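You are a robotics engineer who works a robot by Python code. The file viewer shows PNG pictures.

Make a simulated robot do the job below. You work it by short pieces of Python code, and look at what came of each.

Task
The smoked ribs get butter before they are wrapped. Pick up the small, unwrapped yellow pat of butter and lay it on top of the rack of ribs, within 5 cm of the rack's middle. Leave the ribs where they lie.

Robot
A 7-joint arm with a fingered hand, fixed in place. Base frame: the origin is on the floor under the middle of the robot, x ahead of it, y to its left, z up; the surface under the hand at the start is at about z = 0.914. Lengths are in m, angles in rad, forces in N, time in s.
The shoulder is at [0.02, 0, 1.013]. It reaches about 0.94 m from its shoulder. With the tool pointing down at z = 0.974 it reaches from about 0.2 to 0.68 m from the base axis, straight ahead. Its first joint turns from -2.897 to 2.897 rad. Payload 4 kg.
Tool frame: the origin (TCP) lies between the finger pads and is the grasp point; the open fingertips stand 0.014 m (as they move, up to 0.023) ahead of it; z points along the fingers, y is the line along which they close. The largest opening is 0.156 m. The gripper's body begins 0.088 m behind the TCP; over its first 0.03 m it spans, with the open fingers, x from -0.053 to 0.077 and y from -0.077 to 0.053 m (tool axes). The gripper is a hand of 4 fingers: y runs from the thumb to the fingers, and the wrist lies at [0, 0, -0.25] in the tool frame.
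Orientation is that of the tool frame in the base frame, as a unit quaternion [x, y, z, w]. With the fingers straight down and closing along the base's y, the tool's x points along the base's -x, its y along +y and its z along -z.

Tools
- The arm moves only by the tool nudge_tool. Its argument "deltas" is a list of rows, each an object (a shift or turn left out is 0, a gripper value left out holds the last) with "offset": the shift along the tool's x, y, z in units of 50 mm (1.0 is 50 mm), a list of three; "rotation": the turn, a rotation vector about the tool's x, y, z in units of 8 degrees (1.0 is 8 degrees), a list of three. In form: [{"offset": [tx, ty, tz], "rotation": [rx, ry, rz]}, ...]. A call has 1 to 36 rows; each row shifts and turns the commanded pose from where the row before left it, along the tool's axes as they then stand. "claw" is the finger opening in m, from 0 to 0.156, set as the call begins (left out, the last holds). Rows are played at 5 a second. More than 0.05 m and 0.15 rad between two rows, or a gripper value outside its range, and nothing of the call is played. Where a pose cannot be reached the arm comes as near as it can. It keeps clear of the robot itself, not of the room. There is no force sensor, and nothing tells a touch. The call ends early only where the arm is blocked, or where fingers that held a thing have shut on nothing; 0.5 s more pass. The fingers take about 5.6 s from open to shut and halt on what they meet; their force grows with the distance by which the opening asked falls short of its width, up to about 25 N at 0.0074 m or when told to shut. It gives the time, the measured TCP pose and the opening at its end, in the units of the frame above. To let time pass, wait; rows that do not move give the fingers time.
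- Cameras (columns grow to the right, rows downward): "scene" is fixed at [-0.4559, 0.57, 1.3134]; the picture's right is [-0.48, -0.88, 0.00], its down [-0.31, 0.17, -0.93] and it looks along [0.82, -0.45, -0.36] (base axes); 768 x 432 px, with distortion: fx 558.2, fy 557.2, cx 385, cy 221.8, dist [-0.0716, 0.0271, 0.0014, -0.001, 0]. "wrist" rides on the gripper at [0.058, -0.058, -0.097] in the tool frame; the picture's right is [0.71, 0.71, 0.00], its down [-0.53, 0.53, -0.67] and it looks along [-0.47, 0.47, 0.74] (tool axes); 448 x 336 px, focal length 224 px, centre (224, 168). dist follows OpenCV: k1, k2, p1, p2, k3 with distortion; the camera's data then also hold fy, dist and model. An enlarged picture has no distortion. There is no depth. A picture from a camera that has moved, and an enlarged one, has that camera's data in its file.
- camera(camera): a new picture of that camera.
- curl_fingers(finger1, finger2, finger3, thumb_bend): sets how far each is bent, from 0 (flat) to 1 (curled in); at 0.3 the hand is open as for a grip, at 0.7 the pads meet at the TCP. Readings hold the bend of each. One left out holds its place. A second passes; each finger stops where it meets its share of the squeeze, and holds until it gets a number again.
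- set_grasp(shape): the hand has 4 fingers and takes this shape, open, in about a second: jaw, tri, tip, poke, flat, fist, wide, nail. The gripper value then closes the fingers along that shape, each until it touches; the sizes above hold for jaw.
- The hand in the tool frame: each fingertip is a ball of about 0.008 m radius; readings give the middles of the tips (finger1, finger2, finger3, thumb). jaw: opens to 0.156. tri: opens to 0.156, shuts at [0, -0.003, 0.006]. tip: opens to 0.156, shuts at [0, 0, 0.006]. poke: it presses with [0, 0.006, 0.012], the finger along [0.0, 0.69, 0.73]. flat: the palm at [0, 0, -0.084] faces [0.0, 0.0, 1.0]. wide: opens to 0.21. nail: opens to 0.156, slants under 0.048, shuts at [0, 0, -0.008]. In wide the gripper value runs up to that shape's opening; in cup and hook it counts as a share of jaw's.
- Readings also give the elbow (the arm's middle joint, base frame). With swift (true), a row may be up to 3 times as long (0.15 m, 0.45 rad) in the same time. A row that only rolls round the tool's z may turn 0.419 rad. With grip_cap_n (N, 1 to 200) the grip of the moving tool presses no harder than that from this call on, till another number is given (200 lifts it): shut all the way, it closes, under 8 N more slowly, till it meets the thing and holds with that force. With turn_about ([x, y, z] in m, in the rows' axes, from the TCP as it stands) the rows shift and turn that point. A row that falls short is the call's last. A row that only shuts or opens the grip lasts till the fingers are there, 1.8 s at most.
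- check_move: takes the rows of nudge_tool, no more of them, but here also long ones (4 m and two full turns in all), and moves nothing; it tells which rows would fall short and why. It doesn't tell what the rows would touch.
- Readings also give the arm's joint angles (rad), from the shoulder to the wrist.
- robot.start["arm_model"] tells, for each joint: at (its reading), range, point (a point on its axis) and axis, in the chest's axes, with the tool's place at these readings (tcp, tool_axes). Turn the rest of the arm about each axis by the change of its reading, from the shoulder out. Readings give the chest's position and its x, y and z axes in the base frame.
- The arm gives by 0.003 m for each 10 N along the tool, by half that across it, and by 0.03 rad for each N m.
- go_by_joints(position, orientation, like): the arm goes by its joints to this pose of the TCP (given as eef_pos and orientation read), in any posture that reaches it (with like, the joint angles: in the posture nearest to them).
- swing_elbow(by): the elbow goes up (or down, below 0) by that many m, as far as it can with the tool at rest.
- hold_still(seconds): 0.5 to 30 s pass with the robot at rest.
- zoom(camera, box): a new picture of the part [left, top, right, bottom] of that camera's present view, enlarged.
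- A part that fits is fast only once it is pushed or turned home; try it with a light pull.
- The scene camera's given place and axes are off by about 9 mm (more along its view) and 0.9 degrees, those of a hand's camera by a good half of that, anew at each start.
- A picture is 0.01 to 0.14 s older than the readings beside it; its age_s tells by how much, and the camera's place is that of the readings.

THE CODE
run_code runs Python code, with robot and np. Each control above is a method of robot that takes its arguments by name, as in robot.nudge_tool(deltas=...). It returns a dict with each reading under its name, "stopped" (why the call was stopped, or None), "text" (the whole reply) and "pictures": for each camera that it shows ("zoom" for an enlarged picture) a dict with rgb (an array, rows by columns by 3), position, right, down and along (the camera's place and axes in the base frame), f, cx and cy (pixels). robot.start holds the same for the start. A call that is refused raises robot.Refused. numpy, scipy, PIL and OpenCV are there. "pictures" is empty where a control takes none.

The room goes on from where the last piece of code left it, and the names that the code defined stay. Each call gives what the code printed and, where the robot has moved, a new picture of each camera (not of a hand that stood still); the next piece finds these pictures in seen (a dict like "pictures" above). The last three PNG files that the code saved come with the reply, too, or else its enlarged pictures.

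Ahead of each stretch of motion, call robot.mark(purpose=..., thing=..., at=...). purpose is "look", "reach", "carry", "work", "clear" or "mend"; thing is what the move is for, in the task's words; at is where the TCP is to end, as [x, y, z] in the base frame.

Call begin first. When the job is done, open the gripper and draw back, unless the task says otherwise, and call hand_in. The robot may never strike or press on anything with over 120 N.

Request:
begin()

```text
The code runs in /workdir/runs/start0.
clock: 0.0
eef_pos: [0.2022, 0.4394, 1.1389]
orientation: [0.0, 1.0, 0.0, 0.001]
grip_width: 0.156
shape: jaw
bend: [0.3, 0.3, 0.3, 0.3]
fingertips: [[0.0858, 0.0003, 0.0054], [0.0003, 0.0859, 0.0066], [-0.0866, 0.0002, 0.0059], [0.0, -0.0859, 0.0068]]
joint angles: [-0.508, 0.351, 0.93, 1.236, 2.861, -1.686, 2.946]
elbow: [0.1223, 0.0943, 1.3117]
chest position: [-0.0006, -0.0009, 1.0129]
chest axes: [[1.0, 0.0, 0.0], [0.0, 1.0, 0.0], [0.0, 0.0, 1.0]]
at 0 s; pictures: scene, wrist
```

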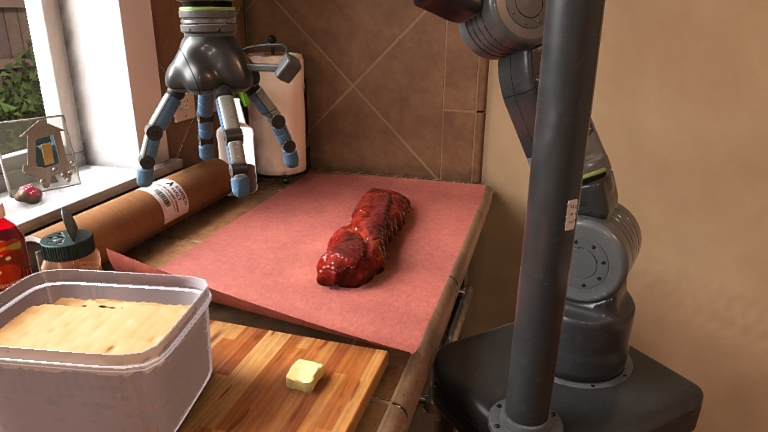

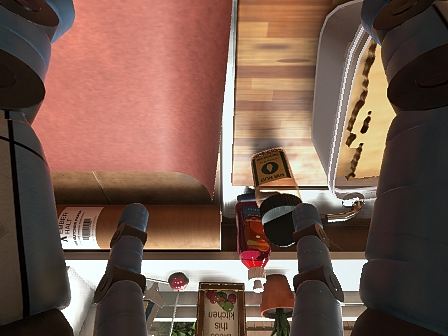

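```python
print(robot.start.keys())
for k,v in robot.start.items():
    if k not in('pictures','text'): print(k,v)
for k,p in robot.start['pictures'].items():
    print(k,{a:b for a,b in p.items() if a!='rgb'})
z1=robot.zoom(camera='scene',box=[256,330,356,410])
z2=robot.zoom(camera='scene',box=[280,165,460,305])
for z in(z1,z2):
    print({a:(b if a!='rgb' else b.shape) for a,b in z['pictures']['zoom'].items()})
```

```text
dict_keys(['stopped', 'text', 'clock', 'eef_pos', 'orientation', 'grip_width', 'shape', 'bend', 'fingertips', 'joint angles', 'elbow', 'chest position', 'chest axes', 'pictures', 'arm_model'])
stopped None
clock 0.0
eef_pos [0.2022, 0.4394, 1.1389]
orientation [0.0, 1.0, 0.0, 0.001]
grip_width 0.156
shape jaw
bend [0.3, 0.3, 0.3, 0.3]
fingertips [[0.0858, 0.0003, 0.0054], [0.0003, 0.0859, 0.0066], [-0.0866, 0.0002, 0.0059], [0.0, -0.0859, 0.0068]]
joint angles [-0.508, 0.351, 0.93, 1.236, 2.861, -1.686, 2.946]
elbow [0.1223, 0.0943, 1.3117]
chest position [-0.0006, -0.0009, 1.0129]
chest axes [[1.0, 0.0, 0.0], [0.0, 1.0, 0.0], [0.0, 0.0, 1.0]]
arm_model {'at': [-0.50754, 0.35116, 0.93096, 1.23482, 2.8599, -1.68651, 2.94524], 'range': [[-2.86234, 2.86234], [-1.46608, 2.05949], [-2.56563, 2.56563], [0.03491, 2.56563], [-2.86234, 2.86234], [-2.00713, 0.95993], [-3.00197, 3.00197]], 'point': [[0.02, 0.0, -0.1647], [0.02, 0.0, 0.0], [0.0494, 0.0163, 0.0917], [0.1217, 0.0907, 0.2981], [0.1536, 0.1982, 0.3472], [0.2016, 0.4396, 0.3758], [0.2016, 0.4396, 0.3058]], 'axis': [[0.0, 0.0, -1.0], [-0.486, 0.874, 0.0], [0.3007, 0.1672, 0.939], [-0.9485, 0.1558, 0.276], [0.1937, 0.9742, 0.1156], [0.9808, -0.195, 0.0001], [0.0001, 0.0001, -1.0]], 'slides': [False, False, False, False, False, False, False], 'tcp': [0.2016, 0.4396, 0.1255], 'tool_axes': [[-1.0, 0.0, -0.0001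], [0.0, 1.0, 0.0001], [0.0001, 0.0001, -1.0]]}
scene {'position': array([-0.4559,  0.57  ,  1.3134]), 'right': array([-0.4824, -0.876 ,  0.    ]), 'down': array([-0.3117,  0.1717, -0.9345]), 'along': array([ 0.8186, -0.4508, -0.3558]), 'f': 558.2, 'cx': 385.0, 'cy': 221.8, 'fy': 557.2, 'dist': array([-0.0716,  0.0271,  0.0014, -0.001 ,  0.    ]), 'model': 'radial', 'age_s': 0.068}
wrist {'position': array([0.1436, 0.3831, 1.2348]), 'right': array([-7.078e-01,  7.064e-01,  2.000e-04]), 'down': array([0.5255, 0.5265, 0.6683]), 'along': array([ 0.472 ,  0.4732, -0.7439]), 'f': 224.1, 'cx': 224.0, 'cy': 168.0, 'age_s': 0.041}
{'position': array([-0.4559,  0.57  ,  1.3134]), 'right': array([-0.4824, -0.876 ,  0.    ]), 'down': array([-0.3117,  0.1717, -0.9345]), 'along': array([ 0.8186, -0.4508, -0.3558]), 'f': 2973.8, 'cx': 808.1, 'cy': -578.5, 'age_s': 0.068, 'rgb': (435, 768, 3)}
{'position': array([-0.4559,  0.57  ,  1.3134]), 'right': array([-0.4824, -0.876 ,  0.    ]), 'down': array([-0.3117,  0.1717, -0.9345]), 'along': array([ 0.8186, -0.4508, -0.3558]), 'f': 1726.6, 'cx': 430.4, 'cy': 176.6, 'age_s': 0.068, 'rgb': (435, 768, 3)}
at 0 s; pictures: 002_zoom.png, 003_zoom.png
```

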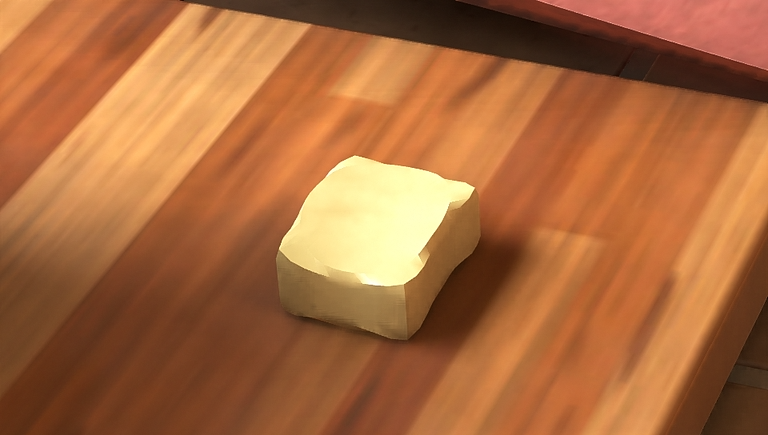

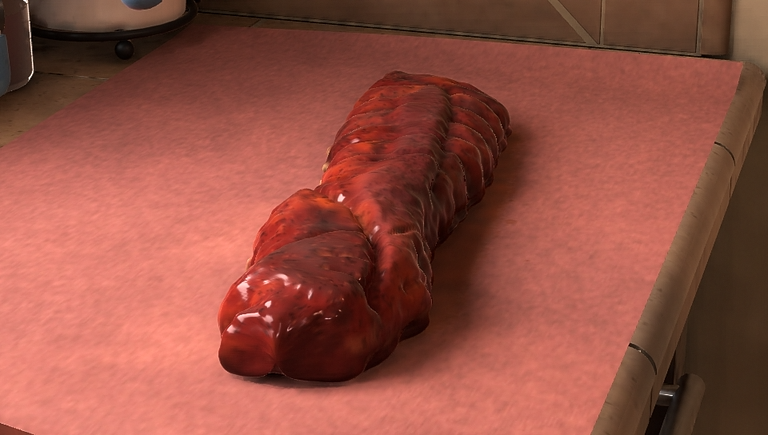

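```python
import cv2
from PIL import Image
from scipy.spatial.transform import Rotation as R
def ray(p,u,v):
    if 'dist' in p:
        K=np.array([[p['f'],0,p['cx']],[0,p.get('fy',p['f']),p['cy']],[0,0,1]])
        x,y=cv2.undistortPoints(np.array([[[u,v]]],float),K,np.array(p['dist']))[0,0]
    else:
        x=(u-p['cx'])/p['f'];y=(v-p['cy'])/p['f']
    d=p['along']+x*p['right']+y*p['down']
    return np.array(p['position']),d/np.linalg.norm(d)
def onz(p,u,v,z):
    o,d=ray(p,u,v);return o+d*(z-o[2])/d[2]
def proj(p,P):
    q=np.array(P)-p['position'];x=q@p['right']/(q@p['along']);y=q@p['down']/(q@p['along'])
    if 'dist' in p:
        K=np.array([[p['f'],0,p['cx']],[0,p.get('fy',p['f']),p['cy']],[0,0,1]])
        return cv2.projectPoints(np.array([[x,y,1.]]),np.zeros(3),np.zeros(3),K,np.array(p['dist']))[0][0,0]
    return np.array([p['cx']+p['f']*x,p['cy']+p['f']*y])
def tri(rs):
    A=np.zeros((3,3));b=np.zeros(3)
    for o,d in rs:
        M=np.eye(3)-np.outer(d,d);A+=M;b+=M@o
    P=np.linalg.solve(A,b)
    return P,[np.linalg.norm(np.cross(P-o,d)) for o,d in rs]
np.set_printoptions(precision=4,suppress=True)
Z1=z1['pictures']['zoom'];Z2=z2['pictures']['zoom'];S0=robot.start['pictures']['scene'];W0=robot.start['pictures']['wrist']
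for z in(0.914,0.934,0.95):
    print(z,'butter bottom',[onz(Z1,*q,z) for q in[(281,312),(408,340),(480,240)]])
    print(' top',[onz(Z1,*q,z+0.015) for q in[(277,251),(405,285),(476,186),(354,155)]])
print('ribs',[onz(Z2,*q,0.916) for q in[(222,370),(340,381),(428,328),(510,135)]])
print('ribs far top',[onz(Z2,*q,0.94) for q in[(390,72),(505,105)]])
print('board corner',[onz(S0,388,351,z) for z in(.914,.934)],[onz(S0,211,320,z) for z in(.914,.934)])
print('board edge wrist',[onz(W0,*q,z) for z in(.914,.934) for q in[(238,2),(234,185)]])
z3=robot.zoom(camera='scene',box=[180,280,460,432])
z4=robot.zoom(camera='wrist',box=[150,0,400,250])
z5=robot.zoom(camera='scene',box=[100,0,360,220])
```

```text
0.914 butter bottom [array([0.0535, 0.4166, 0.914 ]), array([0.032 , 0.3965, 0.914 ]), array([0.0562, 0.37  , 0.914 ])]
 top [array([0.054 , 0.4163, 0.929 ]), array([0.0304, 0.397 , 0.929 ]), array([0.0551, 0.3708, 0.929 ]), array([0.0787, 0.3899, 0.929 ])]
0.934 butter bottom [array([0.028 , 0.4243, 0.934 ]), array([0.0076, 0.4052, 0.934 ]), array([0.0306, 0.3801, 0.934 ])]
 top [array([0.0275, 0.4243, 0.949 ]), array([0.0051, 0.406 , 0.949 ]), array([0.0285, 0.3812, 0.949 ]), array([0.0509, 0.3993, 0.949 ])]
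0.95 butter bottom [array([0.0076, 0.4304, 0.95  ]), array([-0.012 ,  0.4122,  0.95  ]), array([0.0101, 0.3881, 0.95  ])]
 top [array([0.0063, 0.4307, 0.965 ]), array([-0.0151,  0.4132,  0.965 ]), array([0.0072, 0.3895, 0.965 ]), array([0.0286, 0.4068, 0.965 ])]
ribs [array([0.2707, 0.2888, 0.916 ]), array([0.2316, 0.2423, 0.916 ]), array([0.2631, 0.1755, 0.916 ]), array([ 0.5026, -0.0206,  0.916 ])]
ribs far top [array([0.6034, 0.02  , 0.94  ]), array([ 0.4989, -0.0139,  0.94  ])]
board corner [array([0.0622, 0.2803, 0.914 ]), array([0.0363, 0.2948, 0.934 ])] [array([0.2446, 0.4588, 0.914 ]), array([0.2095, 0.4643, 0.934 ])]
board edge wrist [array([0.1536, 0.4161, 0.914 ]), array([0.3659, 0.6352, 0.914 ]), array([0.153, 0.414, 0.934]), array([0.352 , 0.6194, 0.934 ])]
at 0 s; pictures: 004_zoom.png, 005_zoom.png, 006_zoom.png
```

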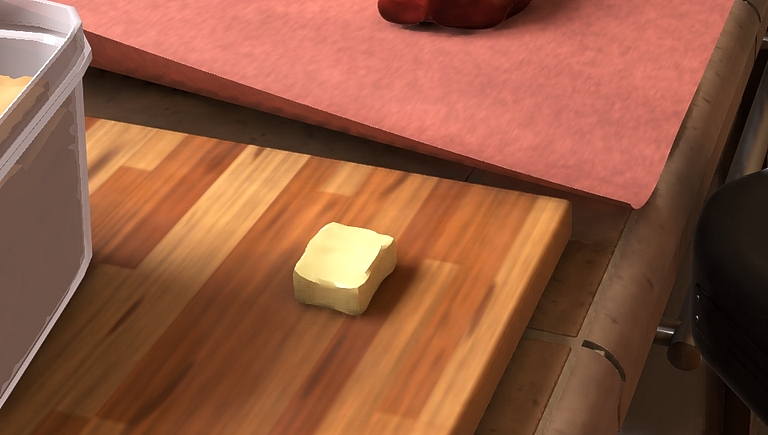

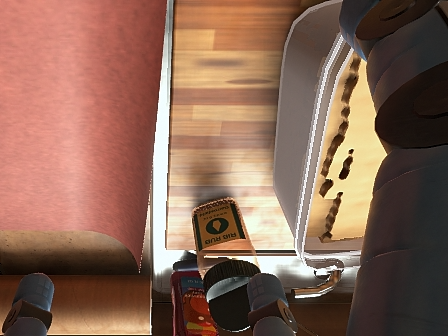

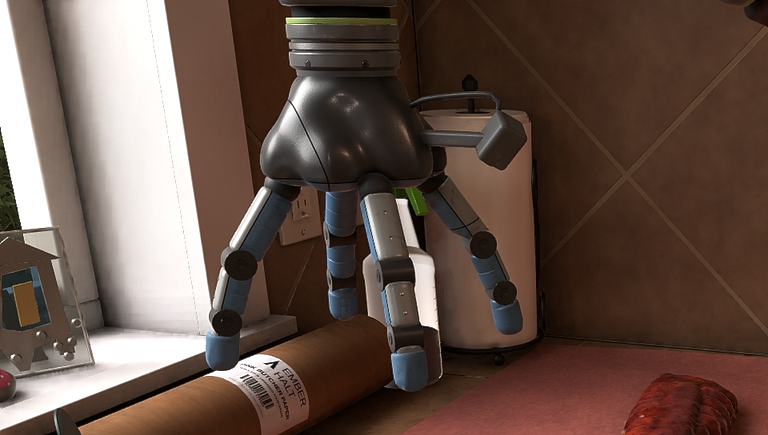

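```python
Z5=z5['pictures']['zoom'];Z3=z3['pictures']['zoom']
st=robot.start
Rt=R.from_quat(st['orientation']);p0=np.array(st['eef_pos'])
im=Z5['rgb'].copy()
for t in st['fingertips']:
    P=p0+Rt.apply(t);q=proj(Z5,P);print(P,q)
    r=0.008*Z5['f']/((P-Z5['position'])@Z5['along'])
    cv2.circle(im,tuple(int(round(x)) for x in q),int(round(r)),(255,255,0),1)
Image.fromarray(im[200:435,150:600]).resize((1350,705),Image.LANCZOS).save('cal.png')
print('tub bottom',onz(S0,212,372,.934),onz(S0,178,430,.934))
for z in(1.02,1.04,1.06):print('tub rim',onz(S0,211,290,z),onz(S0,160,365,z))
print('board', onz(Z3,573,240,.914),[onz(Z3,570,202,z) for z in (.929,.934,.939)])
print('pole',[onz(S0,525,420,z) for z in(.75,.8,.85)])
print('base',[proj(S0,[0.02,0,z]) for z in (.7,.75,.8,.85,1.013)])
z6=robot.zoom(camera='scene',box=[320,180,430,260])
Image.fromarray(z6['pictures']['zoom']['rgb']).save('ribs.png')
```

```text
[0.1164 0.4397 1.1333] [395.1031 379.645 ]
[0.2019 0.5253 1.1323] [210.2159 363.7466]
[0.2888 0.4396 1.1332] [330.1688 312.5899]
[0.2022 0.3535 1.1321] [493.1141 327.0921]
tub bottom [0.0943 0.4892 0.934 ] [0.0151 0.5403 0.934 ]
tub rim [0.1246 0.4735 1.02  ] [0.0018 0.5463 1.02  ]
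tub rim [0.0851 0.4801 1.04  ] [-0.0294  0.548   1.04  ]
tub rim [0.0455 0.4867 1.06  ] [-0.0606  0.5496  1.06  ]
board [0.0351 0.2945 0.914 ] [array([0.042 , 0.2922, 0.929 ]), array([0.0355, 0.2959, 0.934 ]), array([0.029 , 0.2995, 0.939 ])]
pole [array([0.0193, 0.0721, 0.75  ]), array([-0.0228,  0.1163,  0.8   ]), array([-0.065 ,  0.1605,  0.85  ])]
base [array([556.3354, 429.489 ]), array([560.2373, 403.8478]), array([564.2712, 376.9815]), array([568.4361, 348.8206]), array([582.8915, 247.1878])]
at 0 s; pictures: cal.png, ribs.png
```

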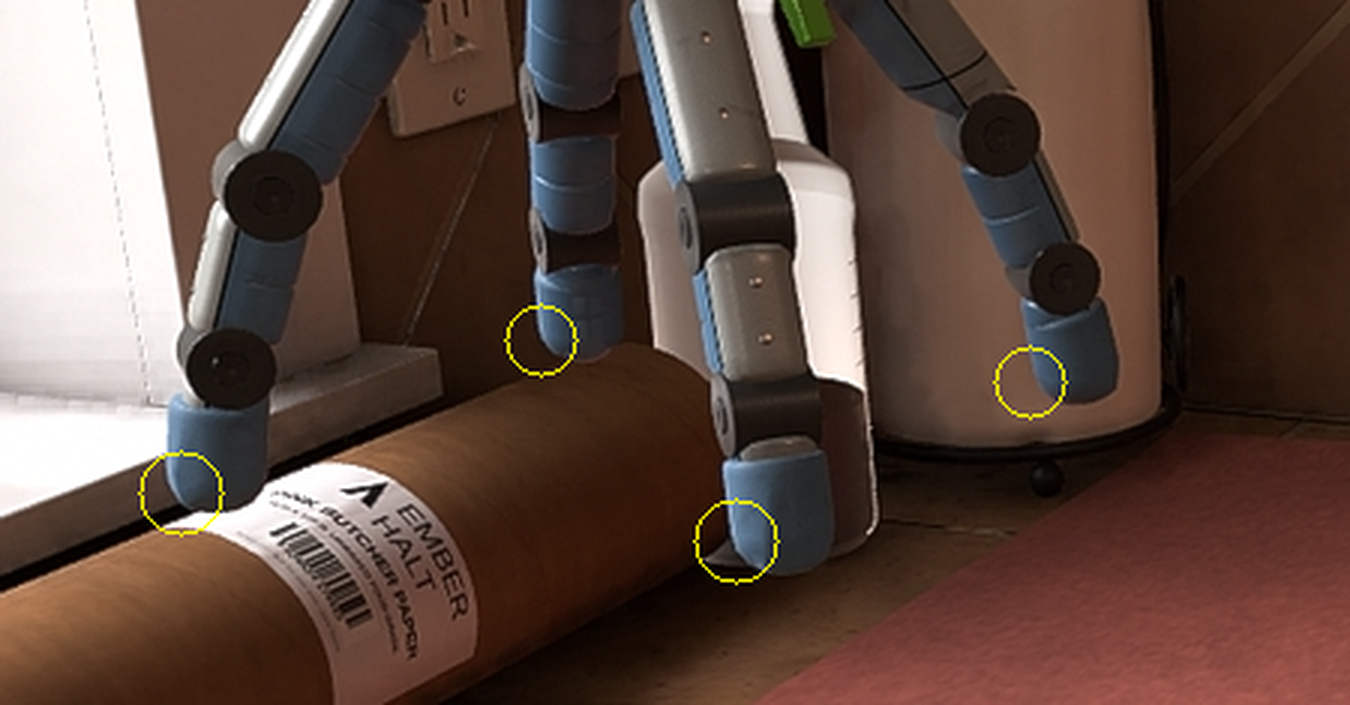

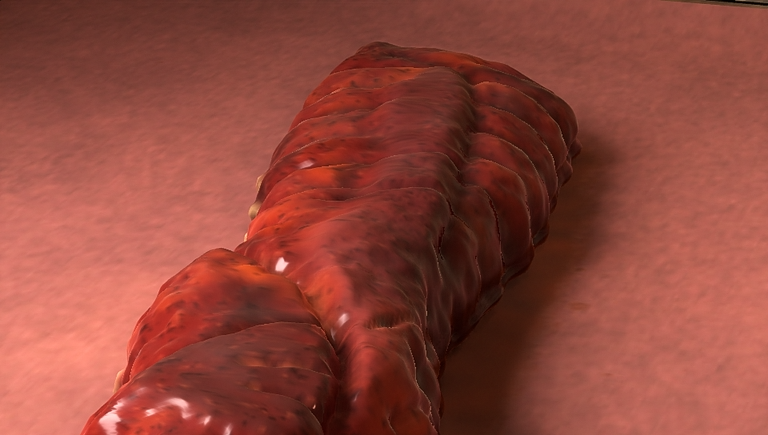

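```python
def corr(p,Rc):
    q=dict(p)
    for k in('right','down','along'):q[k]=Rc.apply(p[k])
    return q
obs=[(409.5,377),(222.5,356),(343.5,308),(507.5,321.5)]
A=[];B=[]
for t,o in zip(st['fingertips'],obs):
    P=p0+Rt.apply(t);d=P-Z5['position'];A.append(d/np.linalg.norm(d));B.append(ray(Z5,*o)[1])
a=np.mean(A,0);b=np.mean(B,0);Rc=R.from_rotvec(np.cross(b/np.linalg.norm(b),a/np.linalg.norm(a)))
print(np.degrees(Rc.as_rotvec()))
top=np.array([onz(corr(Z1,Rc),*q,.949) for q in[(277,251),(405,285),(476,186),(354,155)]]);print(top,top.mean(0))
R0=R.from_quat([0,1,0,0])
def ori(yaw):return R.from_euler('z',yaw,degrees=True)*R0
def rows(p,r,path):
    out=[]
    for P,Q in path:
        out.append({'offset':(r.inv().apply(np.array(P)-p)/0.05).tolist(),'rotation':(np.degrees((r.inv()*Q).as_rotvec())/8).tolist()})
        p=np.array(P);r=Q
    return out
def bez(pts,s):
    pts=[np.array(x,float) for x in pts]
    while len(pts)>1:pts=[(1-s)*a+s*b for a,b in zip(pts,pts[1:])]
    return pts[0]
def ease(t):return t*t*(3-2*t)
pre=np.array([top.mean(0)[0],top.mean(0)[1],1.015])
N=17
path=[(bez([p0,[0.12,0.40,1.139],[pre[0],pre[1]-0.005,1.139],pre],ease(i/N)),ori(41*ease(min(1,i/N*1.15)))) for i in range(1,N+1)]
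rw=rows(p0,R0,path)
print(robot.check_move(deltas=rw)['text'])
```

```text
[0.2165 0.1675 0.6627]
[[0.0255 0.432  0.949 ]
 [0.0035 0.4136 0.949 ]
 [0.0268 0.3892 0.949 ]
 [0.0488 0.4075 0.949 ]] [0.0261 0.4106 0.949 ]
every row is in reach
fingertips at the last pose, as now bent (base frame): [[-0.04, 0.354, 1.009], [-0.031, 0.476, 1.009], [0.09, 0.467, 1.009], [0.082, 0.346, 1.009]]
at 0 s; pictures: scene, wrist
```

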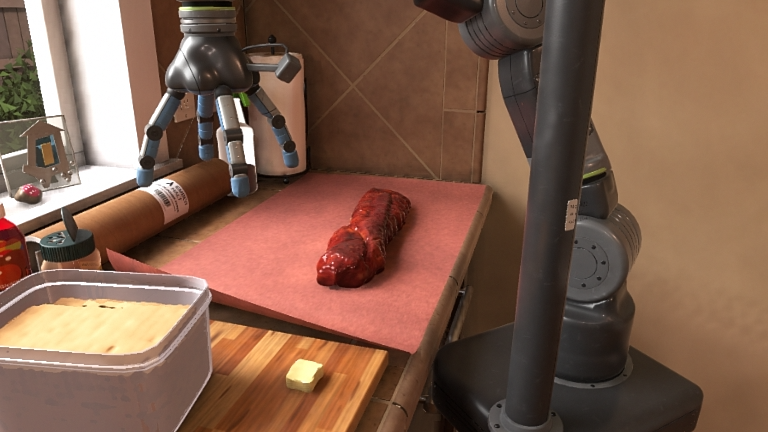

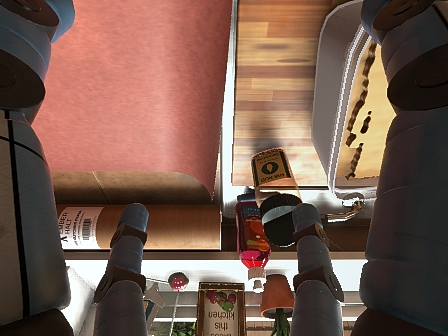

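```python
robot.mark(purpose='reach',thing='pat of butter',at=pre.tolist())
r=robot.nudge_tool(deltas=rw,claw=0.062)
print(r['text'])
cp,cr=path[-1]
```

```text
clock: 3.9
eef_pos: [0.0262, 0.4093, 1.0129]
orientation: [-0.35, 0.937, -0.001, 0.001]
grip_width: 0.0625
shape: jaw
bend: [0.54, 0.54, 0.54, 0.54]
fingertips: [[0.0388, 0.0002, 0.0063], [-0.0006, 0.0387, 0.0061], [-0.0395, 0.0, 0.0062], [-0.0005, -0.0395, 0.0062]]
joint angles: [-0.227, 0.33, 1.545, 1.827, 2.798, -1.321, 2.716]
elbow: [0.118, 0.0614, 1.3205]
joints allow a turn about the tool's z of: [0.349, -6.283]
chest position: [-0.0006, -0.0009, 1.0129]
chest axes: [[1.0, 0.0, 0.0], [0.0, 1.0, 0.0], [0.0, 0.0, 1.0]]
at 4 s; pictures: scene, wrist
```

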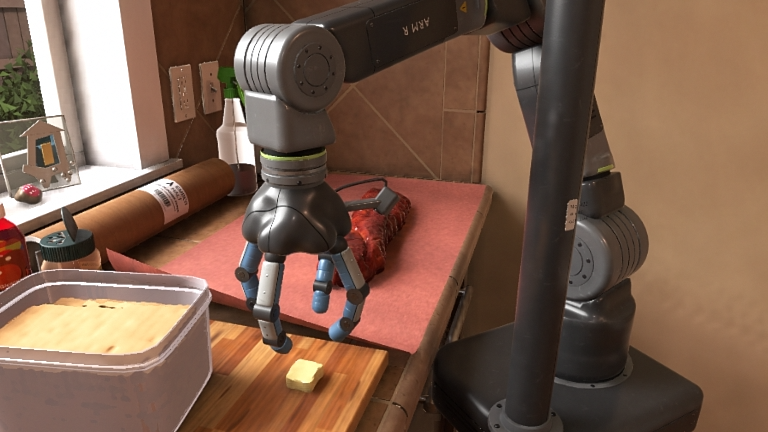

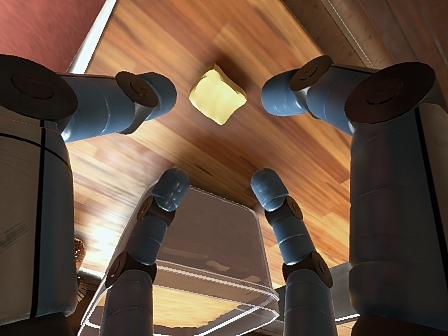

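```python
W1=seen['wrist'];r1=r
zw=robot.zoom(camera='wrist',box=[124,50,324,220])['pictures']['zoom']
zs=robot.zoom(camera='scene',box=[230,280,400,400])['pictures']['zoom']
def overlay(p,r,name,sc=2,extra=[]):
    im=cv2.resize(p['rgb'],None,fx=sc,fy=sc,interpolation=cv2.INTER_CUBIC)
    Rr=R.from_quat(r['orientation'])
    for t in r['fingertips']:
        P=np.array(r['eef_pos'])+Rr.apply(t);q=proj(p,P);print(name,q*sc)
        rad=0.008*p['f']/((P-p['position'])@p['along'])
        cv2.circle(im,tuple(int(round(x*sc)) for x in q),int(round(rad*sc)),(255,255,0),1)
    for P in extra:
        cv2.circle(im,tuple(int(round(x*sc)) for x in proj(p,P)),3,(0,255,0),-1)
    Image.fromarray(im).save(name)
overlay(zw,r,'w.png',3,top);overlay(corr(zs,Rc),r,'s.png',2,top)
print({a:(b if a!='rgb' else b.shape) for a,b in zw.items()})
```

```text
w.png [994.5533 347.1313]
w.png [910.7257 798.5293]
w.png [424.0112 798.8598]
w.png [337.1938 345.2159]
s.png [925.3443 367.3804]
s.png [542.4248 454.4068]
s.png [447.909  264.2717]
s.png [805.3652 185.5872]
{'position': array([0.0199, 0.3291, 1.1108]), 'right': array([-0.9974,  0.0721, -0.004 ]), 'down': array([0.051 , 0.7429, 0.6675]), 'along': array([ 0.051 ,  0.6656, -0.7446]), 'f': 442.9, 'cx': 224.0, 'cy': 233.2, 'age_s': 0.023, 'rgb': (336, 448, 3)}
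at 4 s; pictures: w.png, s.png
```

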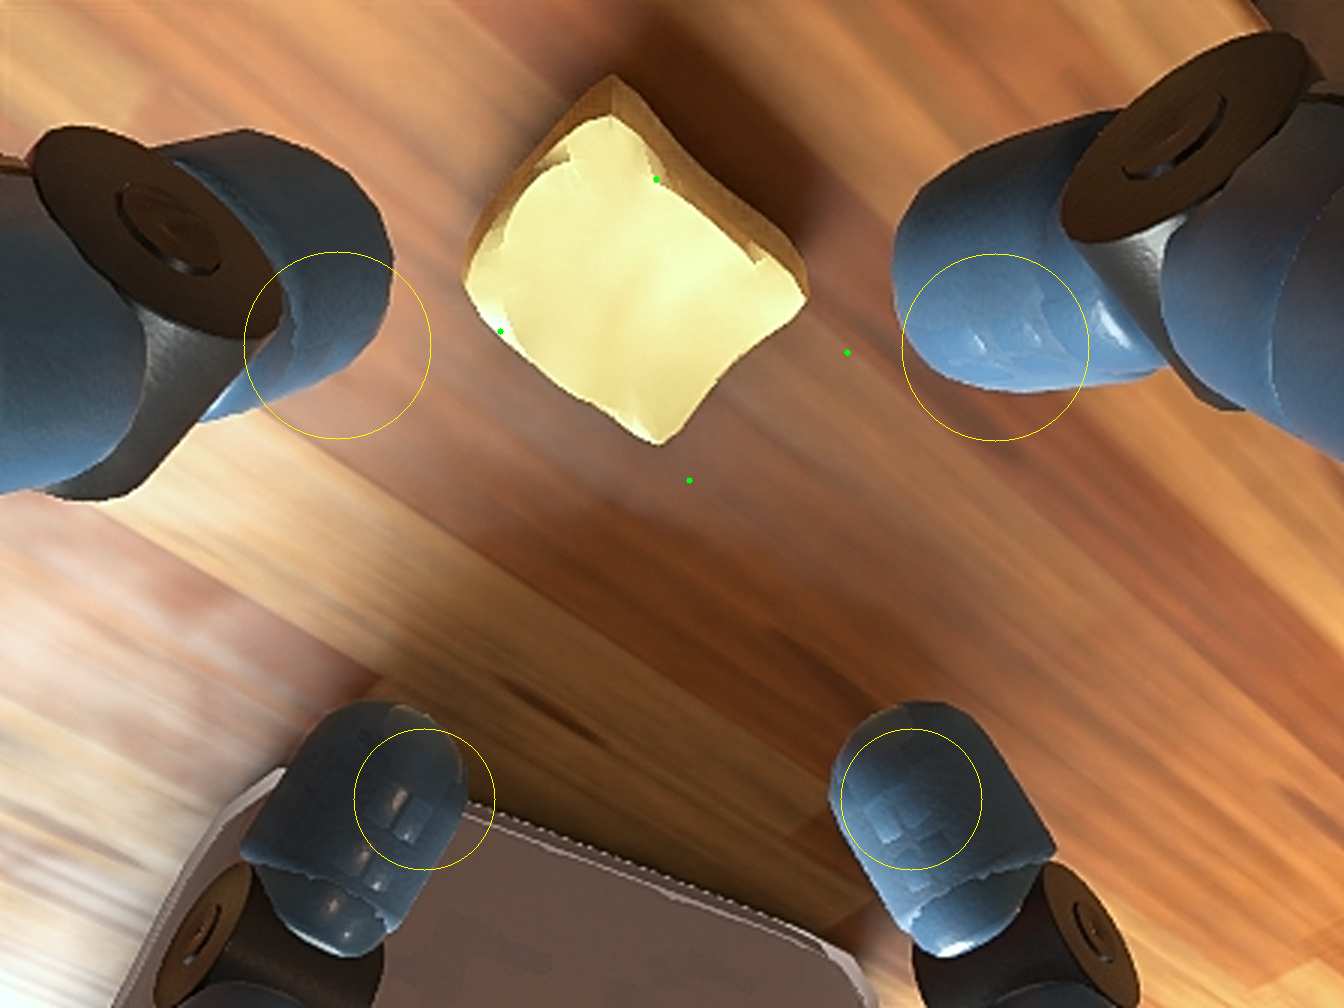

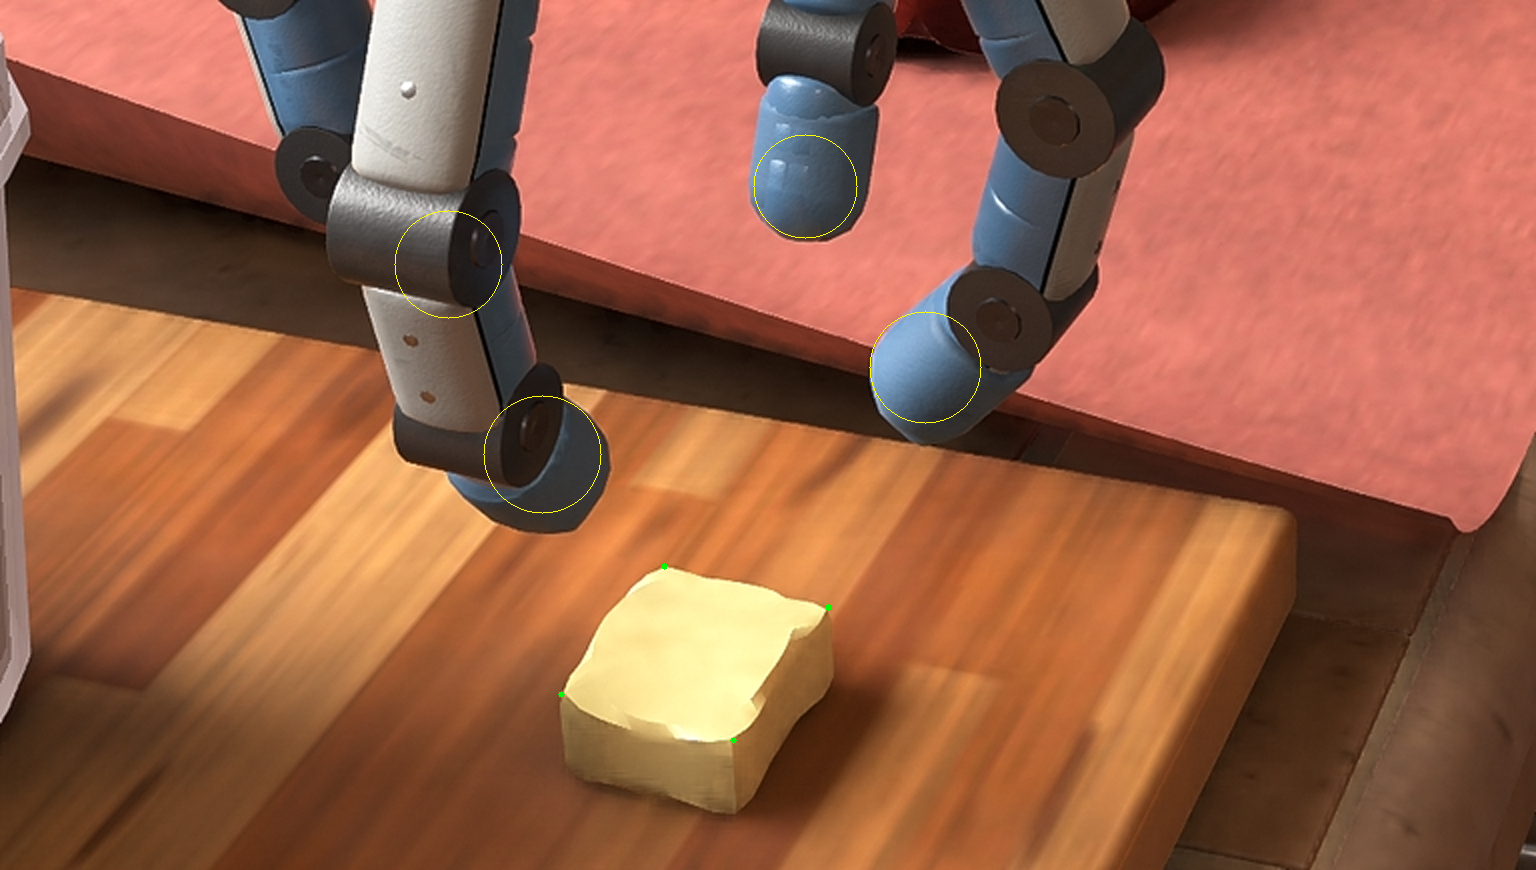

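```python
def wcorr(p):
    q=dict(p);q['position']=p['position']+0.0022*p['right']+0.0028*p['down'];return q
sp=[(561,695),(734,741),(828,608),(664,567)];wp=[(660,445),(807,300),(612,114),(465,288)]
for W in(zw,wcorr(zw)):
    Ps=[]
    for s,w in zip(sp,wp):
        P,e=tri([ray(corr(zs,Rc),s[0]/2,s[1]/2),ray(W,w[0]/3,w[1]/3)]);Ps.append(P);print(P,np.round(e,4))
    Ps=np.array(Ps);print('mean',Ps.mean(0))
    print('bottom',tri([ray(corr(zs,Rc),833/2,675/2),ray(W,612/3,74/3)]))
    for i in range(4):
        d=Ps[(i+1)%4]-Ps[i];print(np.linalg.norm(d),np.degrees(np.arctan2(d[1],d[0])))
# bottom of the near corner
o,d=ray(corr(zs,Rc),736/2,813/2);t=(Ps[1][:2]-o[:2])@d[:2]/(d[:2]@d[:2]);print(o+t*d)
print(cp,r['eef_pos'])
```

```text
[0.0301 0.4298 0.9445] [0.0011 0.0011]
[0.009  0.4101 0.9433] [0.0015 0.0015]
[0.0329 0.385  0.943 ] [0.002 0.002]
[0.0541 0.4047 0.944 ] [0.0013 0.0013]
mean [0.0315 0.4074 0.9437]
bottom (array([0.0333, 0.3844, 0.93  ]), [np.float64(0.002110966391161371), np.float64(0.0021109663911613465)])
0.028890810933366366 -136.96721580827733
0.03463485503029077 -46.50102605532858
0.029033580171824527 42.81449778804649
0.03474980442981698 133.74760858903164
[0.0277 0.4311 0.9469] [0.0005 0.0005]
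[0.0067 0.4115 0.9456] [0.0008 0.0008]
[0.0304 0.3865 0.9452] [0.0013 0.0013]
[0.0516 0.4061 0.9464] [0.0006 0.0006]
mean [0.0291 0.4088 0.946 ]
bottom (array([0.0309, 0.3859, 0.9323]), [np.float64(0.0014804093656347315), np.float64(0.0014804093656346814)])
0.028711032897154872 -137.02572071818196
0.03448563835634264 -46.454363394692834
0.028845075903366626 42.8156592605771
0.0345698478147616 133.78031736479613
[0.007  0.4126 0.9333]
[0.0261 0.4106 1.015 ] [0.0262, 0.4093, 1.0129]
at 4 s; pictures: none, as the robot has not moved
```

```python
g=np.array([0.029,0.4093,0.950])
N=7
path=[(cp+(g-cp)*ease(i/N),ori(41+2.3*ease(i/N))) for i in range(1,N+1)]
robot.mark(purpose='reach',thing='pat of butter',at=g.tolist())
r=robot.nudge_tool(deltas=rows(cp,cr,path),claw=0.052)
cp,cr=path[-1]
print(r['text'])
zw=robot.zoom(camera='wrist',box=[124,80,324,230])['pictures']['zoom']
zs=robot.zoom(camera='scene',box=[240,330,370,410])['pictures']['zoom']
overlay(wcorr(zw),r,'w.png',2,Ps);overlay(corr(zs,Rc),r,'s.png',2,Ps)
```

```text
clock: 5.9
eef_pos: [0.0293, 0.4104, 0.951]
orientation: [-0.37, 0.929, -0.001, 0.001]
grip_width: 0.0519
shape: jaw
bend: [0.57, 0.57, 0.57, 0.57]
fingertips: [[0.0332, 0.0001, 0.0064], [0.0002, 0.0335, 0.0063], [-0.033, 0.0002, 0.006], [0.0001, -0.034, 0.0055]]
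joint angles: [-0.328, 0.391, 1.422, 1.944, 2.719, -1.173, 2.728]
elbow: [0.132, 0.0783, 1.3142]
joints allow a turn about the tool's z of: [0.349, -6.283]
chest position: [-0.0006, -0.0009, 1.0129]
chest axes: [[1.0, 0.0, 0.0], [0.0, 1.0, 0.0], [0.0, 0.0, 1.0]]
w.png [622.9025 166.9479]
w.png [588.7955 452.4126]
w.png [269.9434 454.2734]
w.png [212.7795 166.4685]
s.png [1062.6367  518.217 ]
s.png [609.1302 655.9662]
s.png [470.3674 389.7276]
s.png [903.9234 260.1078]
at 6 s; pictures: scene, wrist, w.png, s.png
```

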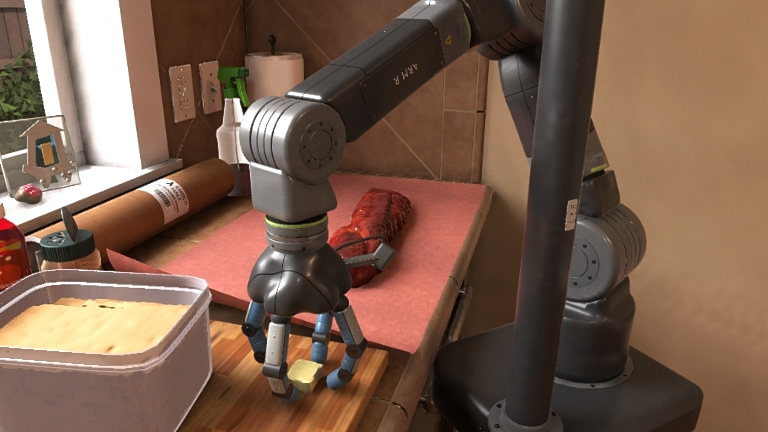

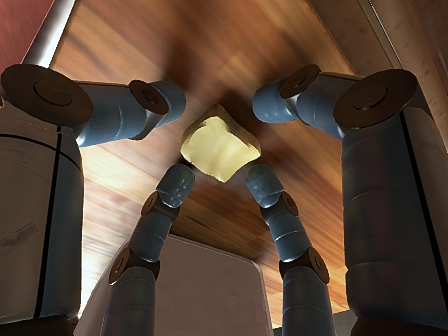

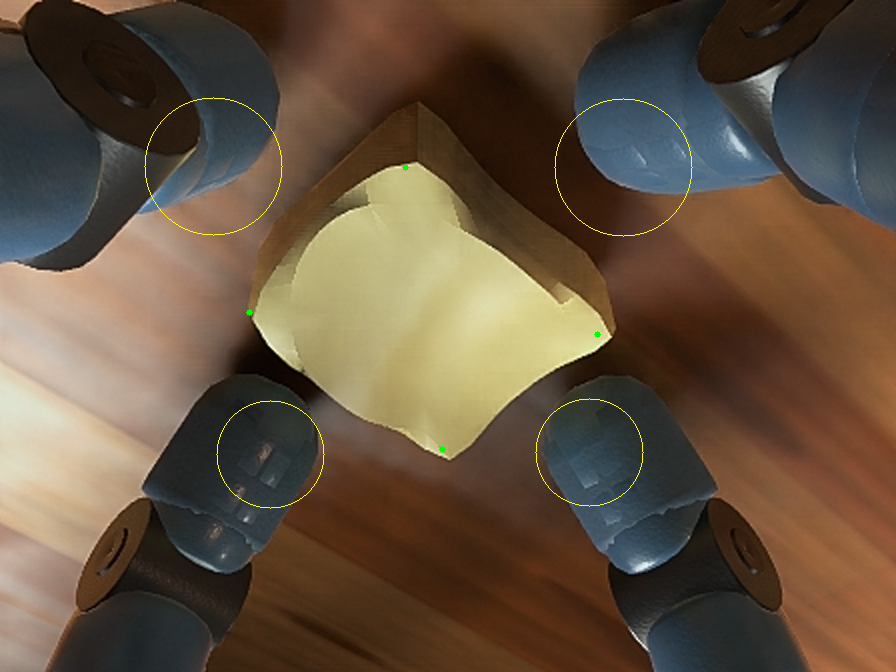

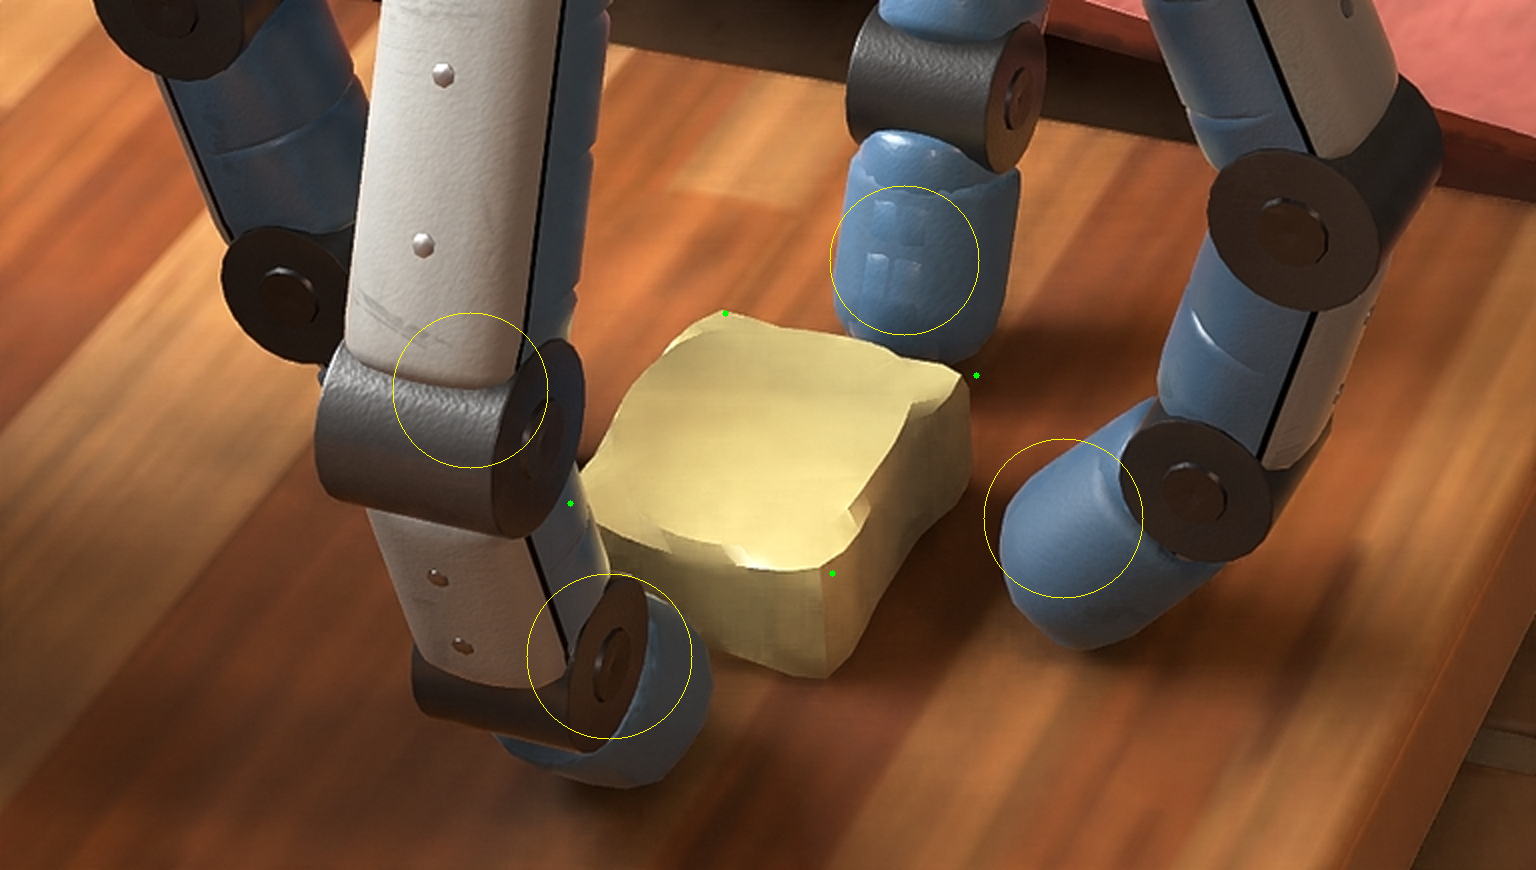

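```python
g2=g+[0,0,-0.0012]
robot.mark(purpose='reach',thing='pat of butter',at=g2.tolist())
path=[(g2,cr)]+[(g2,cr)]*5
r=robot.nudge_tool(deltas=rows(cp,cr,path),claw=0.0,grip_cap_n=5)
cp,cr=path[-1]
print(r['text'])
zw=robot.zoom(camera='wrist',box=[124,80,324,230])['pictures']['zoom']
zs=robot.zoom(camera='scene',box=[240,330,370,410])['pictures']['zoom']
overlay(wcorr(zw),r,'w.png',2,Ps);overlay(corr(zs,Rc),r,'s.png',2,Ps)
```

```text
clock: 7.7
eef_pos: [0.0277, 0.41, 0.9521]
orientation: [-0.371, 0.929, -0.001, 0.0]
grip_width: 0.0216
shape: jaw
bend: [0.64, 0.62, 0.63, 0.64]
fingertips: [[0.0197, -0.0001, 0.008], [0.0004, 0.0234, 0.0072], [-0.0198, -0.0003, 0.0071], [0.0002, -0.021, 0.0067]]
joint angles: [-0.328, 0.391, 1.424, 1.943, 2.721, -1.175, 2.724]
elbow: [0.132, 0.0783, 1.3142]
joints allow a turn about the tool's z of: [0.349, -6.283]
chest position: [-0.0006, -0.001, 1.0129]
chest axes: [[1.0, 0.0, 0.0], [0.0, 1.0, 0.0001], [0.0, -0.0001, 1.0]]
w.png [549.0723 218.8751]
w.png [556.4035 405.9063]
w.png [335.8193 393.5605]
w.png [313.2771 217.8608]
s.png [949.8953 501.9043]
s.png [668.9327 599.2276]
s.png [596.4489 419.1037]
s.png [861.1701 337.172 ]
at 8 s; pictures: scene, wrist, w.png, s.png
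```

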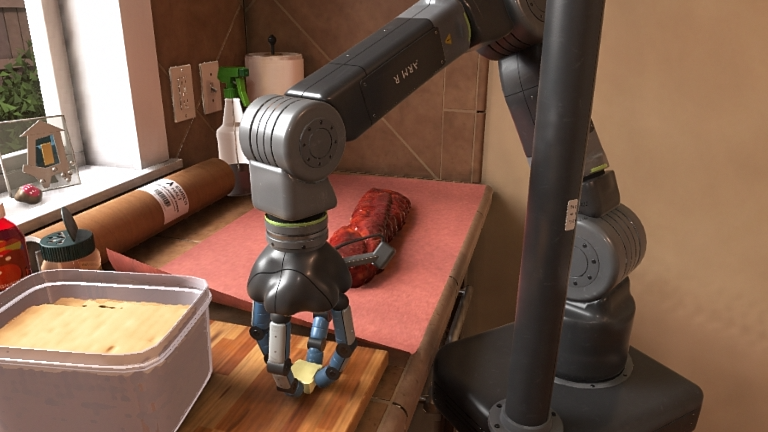

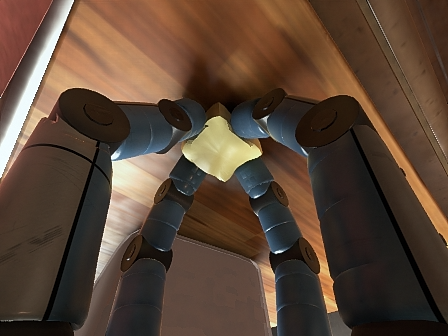

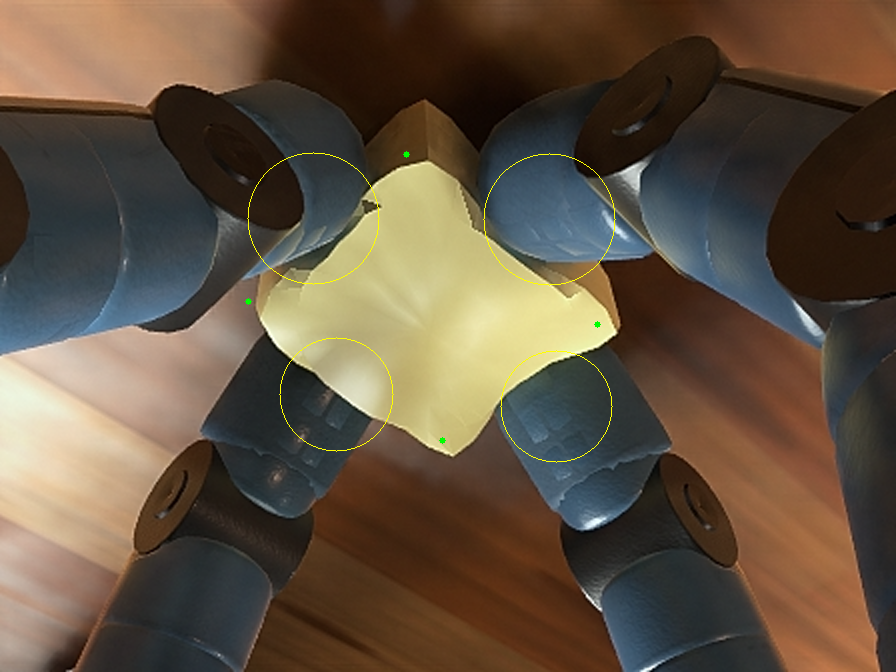

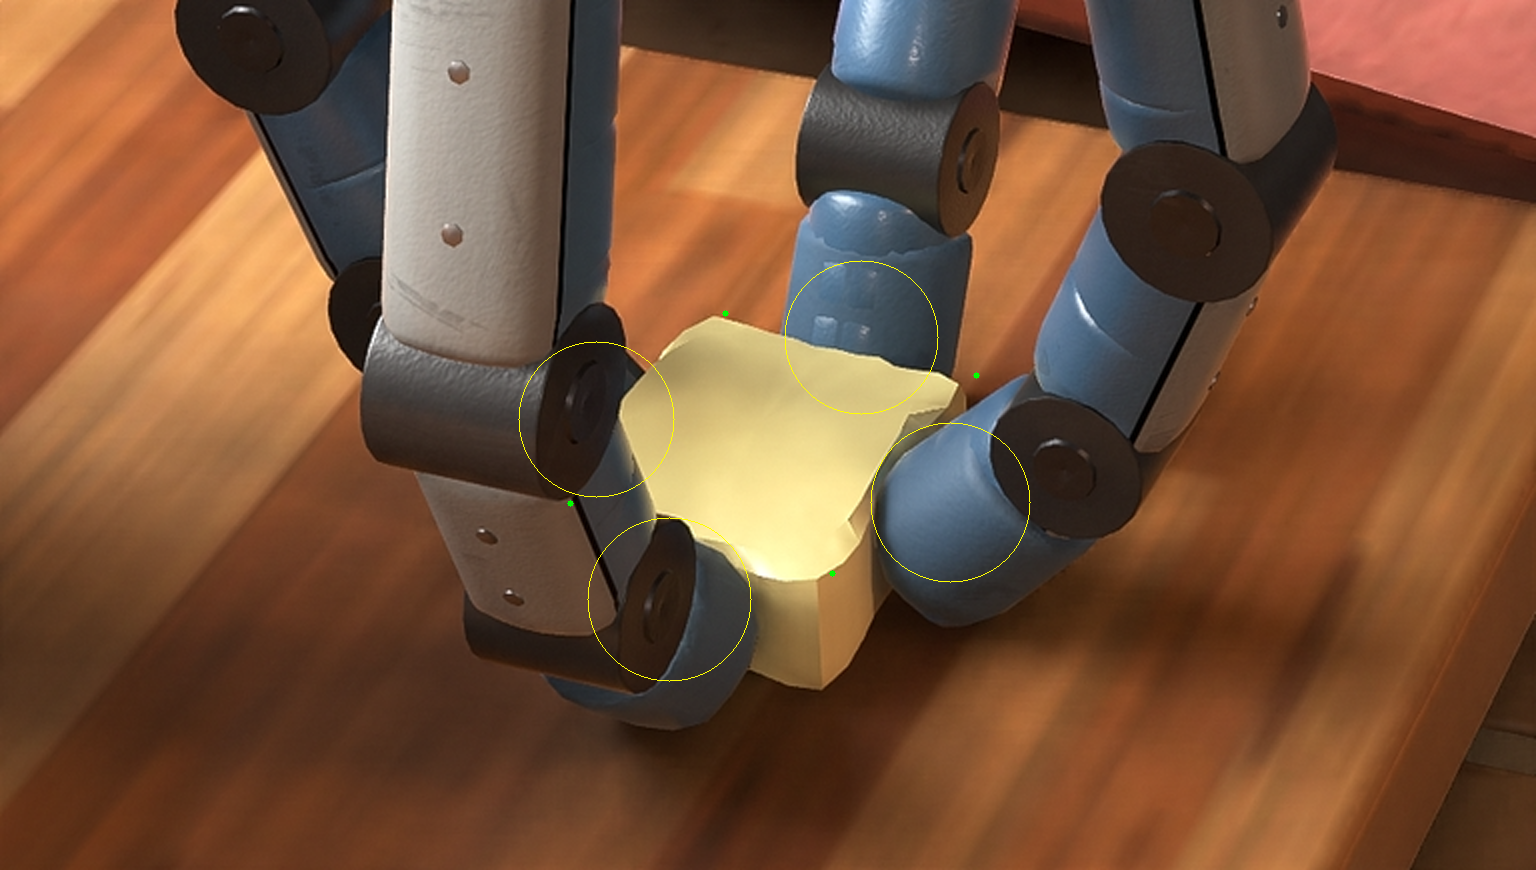

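```python
C2=corr(Z2,Rc)
out=[(222,365,.918),(245,377,.916),(340,381,.916),(385,358,.916),(428,328,.916),(437,248,.916),(470,208,.918),(497,170,.918),(510,130,.92),(503,104,.93),(460,82,.935),(392,72,.93),(345,125,.93),(323,175,.925),(262,228,.935),(222,300,.935)]
O=np.array([onz(C2,*q) for q in out]);print(O)
rect=cv2.minAreaRect((O[:,:2]*1000).astype(np.float32));print(rect)
M=cv2.moments((O[:,:2]*1000).astype(np.float32));print(M['m10']/M['m00'],M['m01']/M['m00'])
mid=np.array(rect[0])/1000
im=cv2.resize(Z2['rgb'],None,fx=2,fy=2,interpolation=cv2.INTER_CUBIC)
for z in(.93,.94,.95,.96,.97):
    q=proj(C2,[*mid,z])*2;cv2.circle(im,(int(q[0]),int(q[1])),3,(0,255,0),-1)
Image.fromarray(im).save('m.png')
```

```text
[[ 0.2683  0.3002  0.918 ]
 [ 0.2546  0.2937  0.916 ]
 [ 0.2286  0.2544  0.916 ]
 [ 0.2401  0.2239  0.916 ]
 [ 0.2599  0.1888  0.916 ]
 [ 0.3497  0.1349  0.916 ]
 [ 0.3898  0.0905  0.918 ]
 [ 0.438   0.0434  0.918 ]
 [ 0.4953 -0.0002  0.92  ]
 [ 0.5197 -0.0088  0.93  ]
 [ 0.5636  0.0008  0.935 ]
 [ 0.6215  0.0255  0.93  ]
 [ 0.5323  0.1062  0.93  ]
 [ 0.4665  0.153   0.925 ]
 [ 0.3833  0.2293  0.935 ]
 [ 0.3048  0.2848  0.935 ]]
((415.7222900390625, 132.23187255859375), (109.4045639038086, 453.77008056640625), 50.77073669433594)
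412.46478054596713 137.98481193693945
at 8 s; pictures: m.png
```

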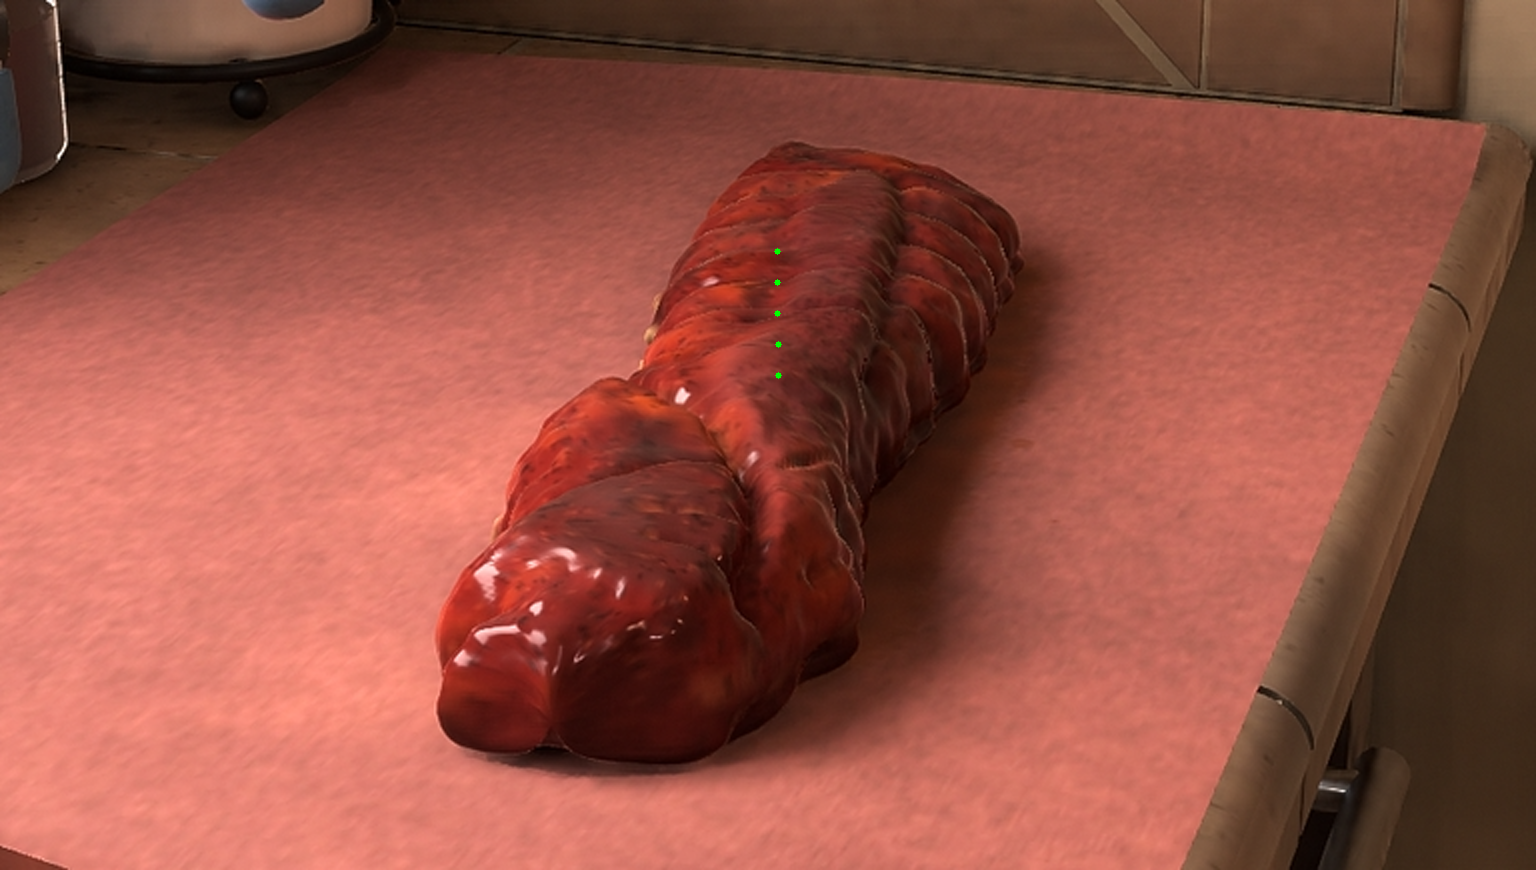

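```python
up=cp+[0,0,0.035]
robot.mark(purpose='carry',thing='pat of butter',at=up.tolist())
N=5
path=[(cp+(up-cp)*ease(i/N),cr) for i in range(1,N+1)]
r=robot.nudge_tool(deltas=rows(cp,cr,path),grip_cap_n=3)
cp,cr=path[-1]
print(r['text'])
zw=robot.zoom(camera='wrist',box=[124,80,324,230])['pictures']['zoom']
zs=robot.zoom(camera='scene',box=[240,310,370,400])['pictures']['zoom']
overlay(wcorr(zw),r,'w.png',2);overlay(corr(zs,Rc),r,'s.png',2)
```

```text
clock: 9.2
eef_pos: [0.0293, 0.4097, 0.9846]
orientation: [-0.371, 0.929, -0.002, 0.0]
grip_width: 0.0206
shape: jaw
bend: [0.65, 0.63, 0.65, 0.65]
fingertips: [[0.0185, 0.0004, 0.0066], [-0.0002, 0.0208, 0.0067], [-0.0177, -0.0007, 0.0072], [0.0001, -0.018, 0.0065]]
joint angles: [-0.264, 0.367, 1.501, 1.888, 2.752, -1.253, 2.7]
elbow: [0.1264, 0.0666, 1.3136]
joints allow a turn about the tool's z of: [0.349, -6.283]
chest position: [-0.0006, -0.0009, 1.0129]
chest axes: [[1.0, 0.0, 0.0], [0.0, 1.0, 0.0], [0.0, 0.0, 1.0]]
w.png [540.0733 231.4067]
w.png [536.7546 397.9486]
w.png [340.0683 380.7156]
w.png [327.6775 232.08  ]
s.png [901.8379 374.5854]
s.png [664.4272 448.2926]
s.png [612.2434 316.8074]
s.png [822.1784 257.2011]
at 9 s; pictures: scene, wrist, w.png, s.png
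```

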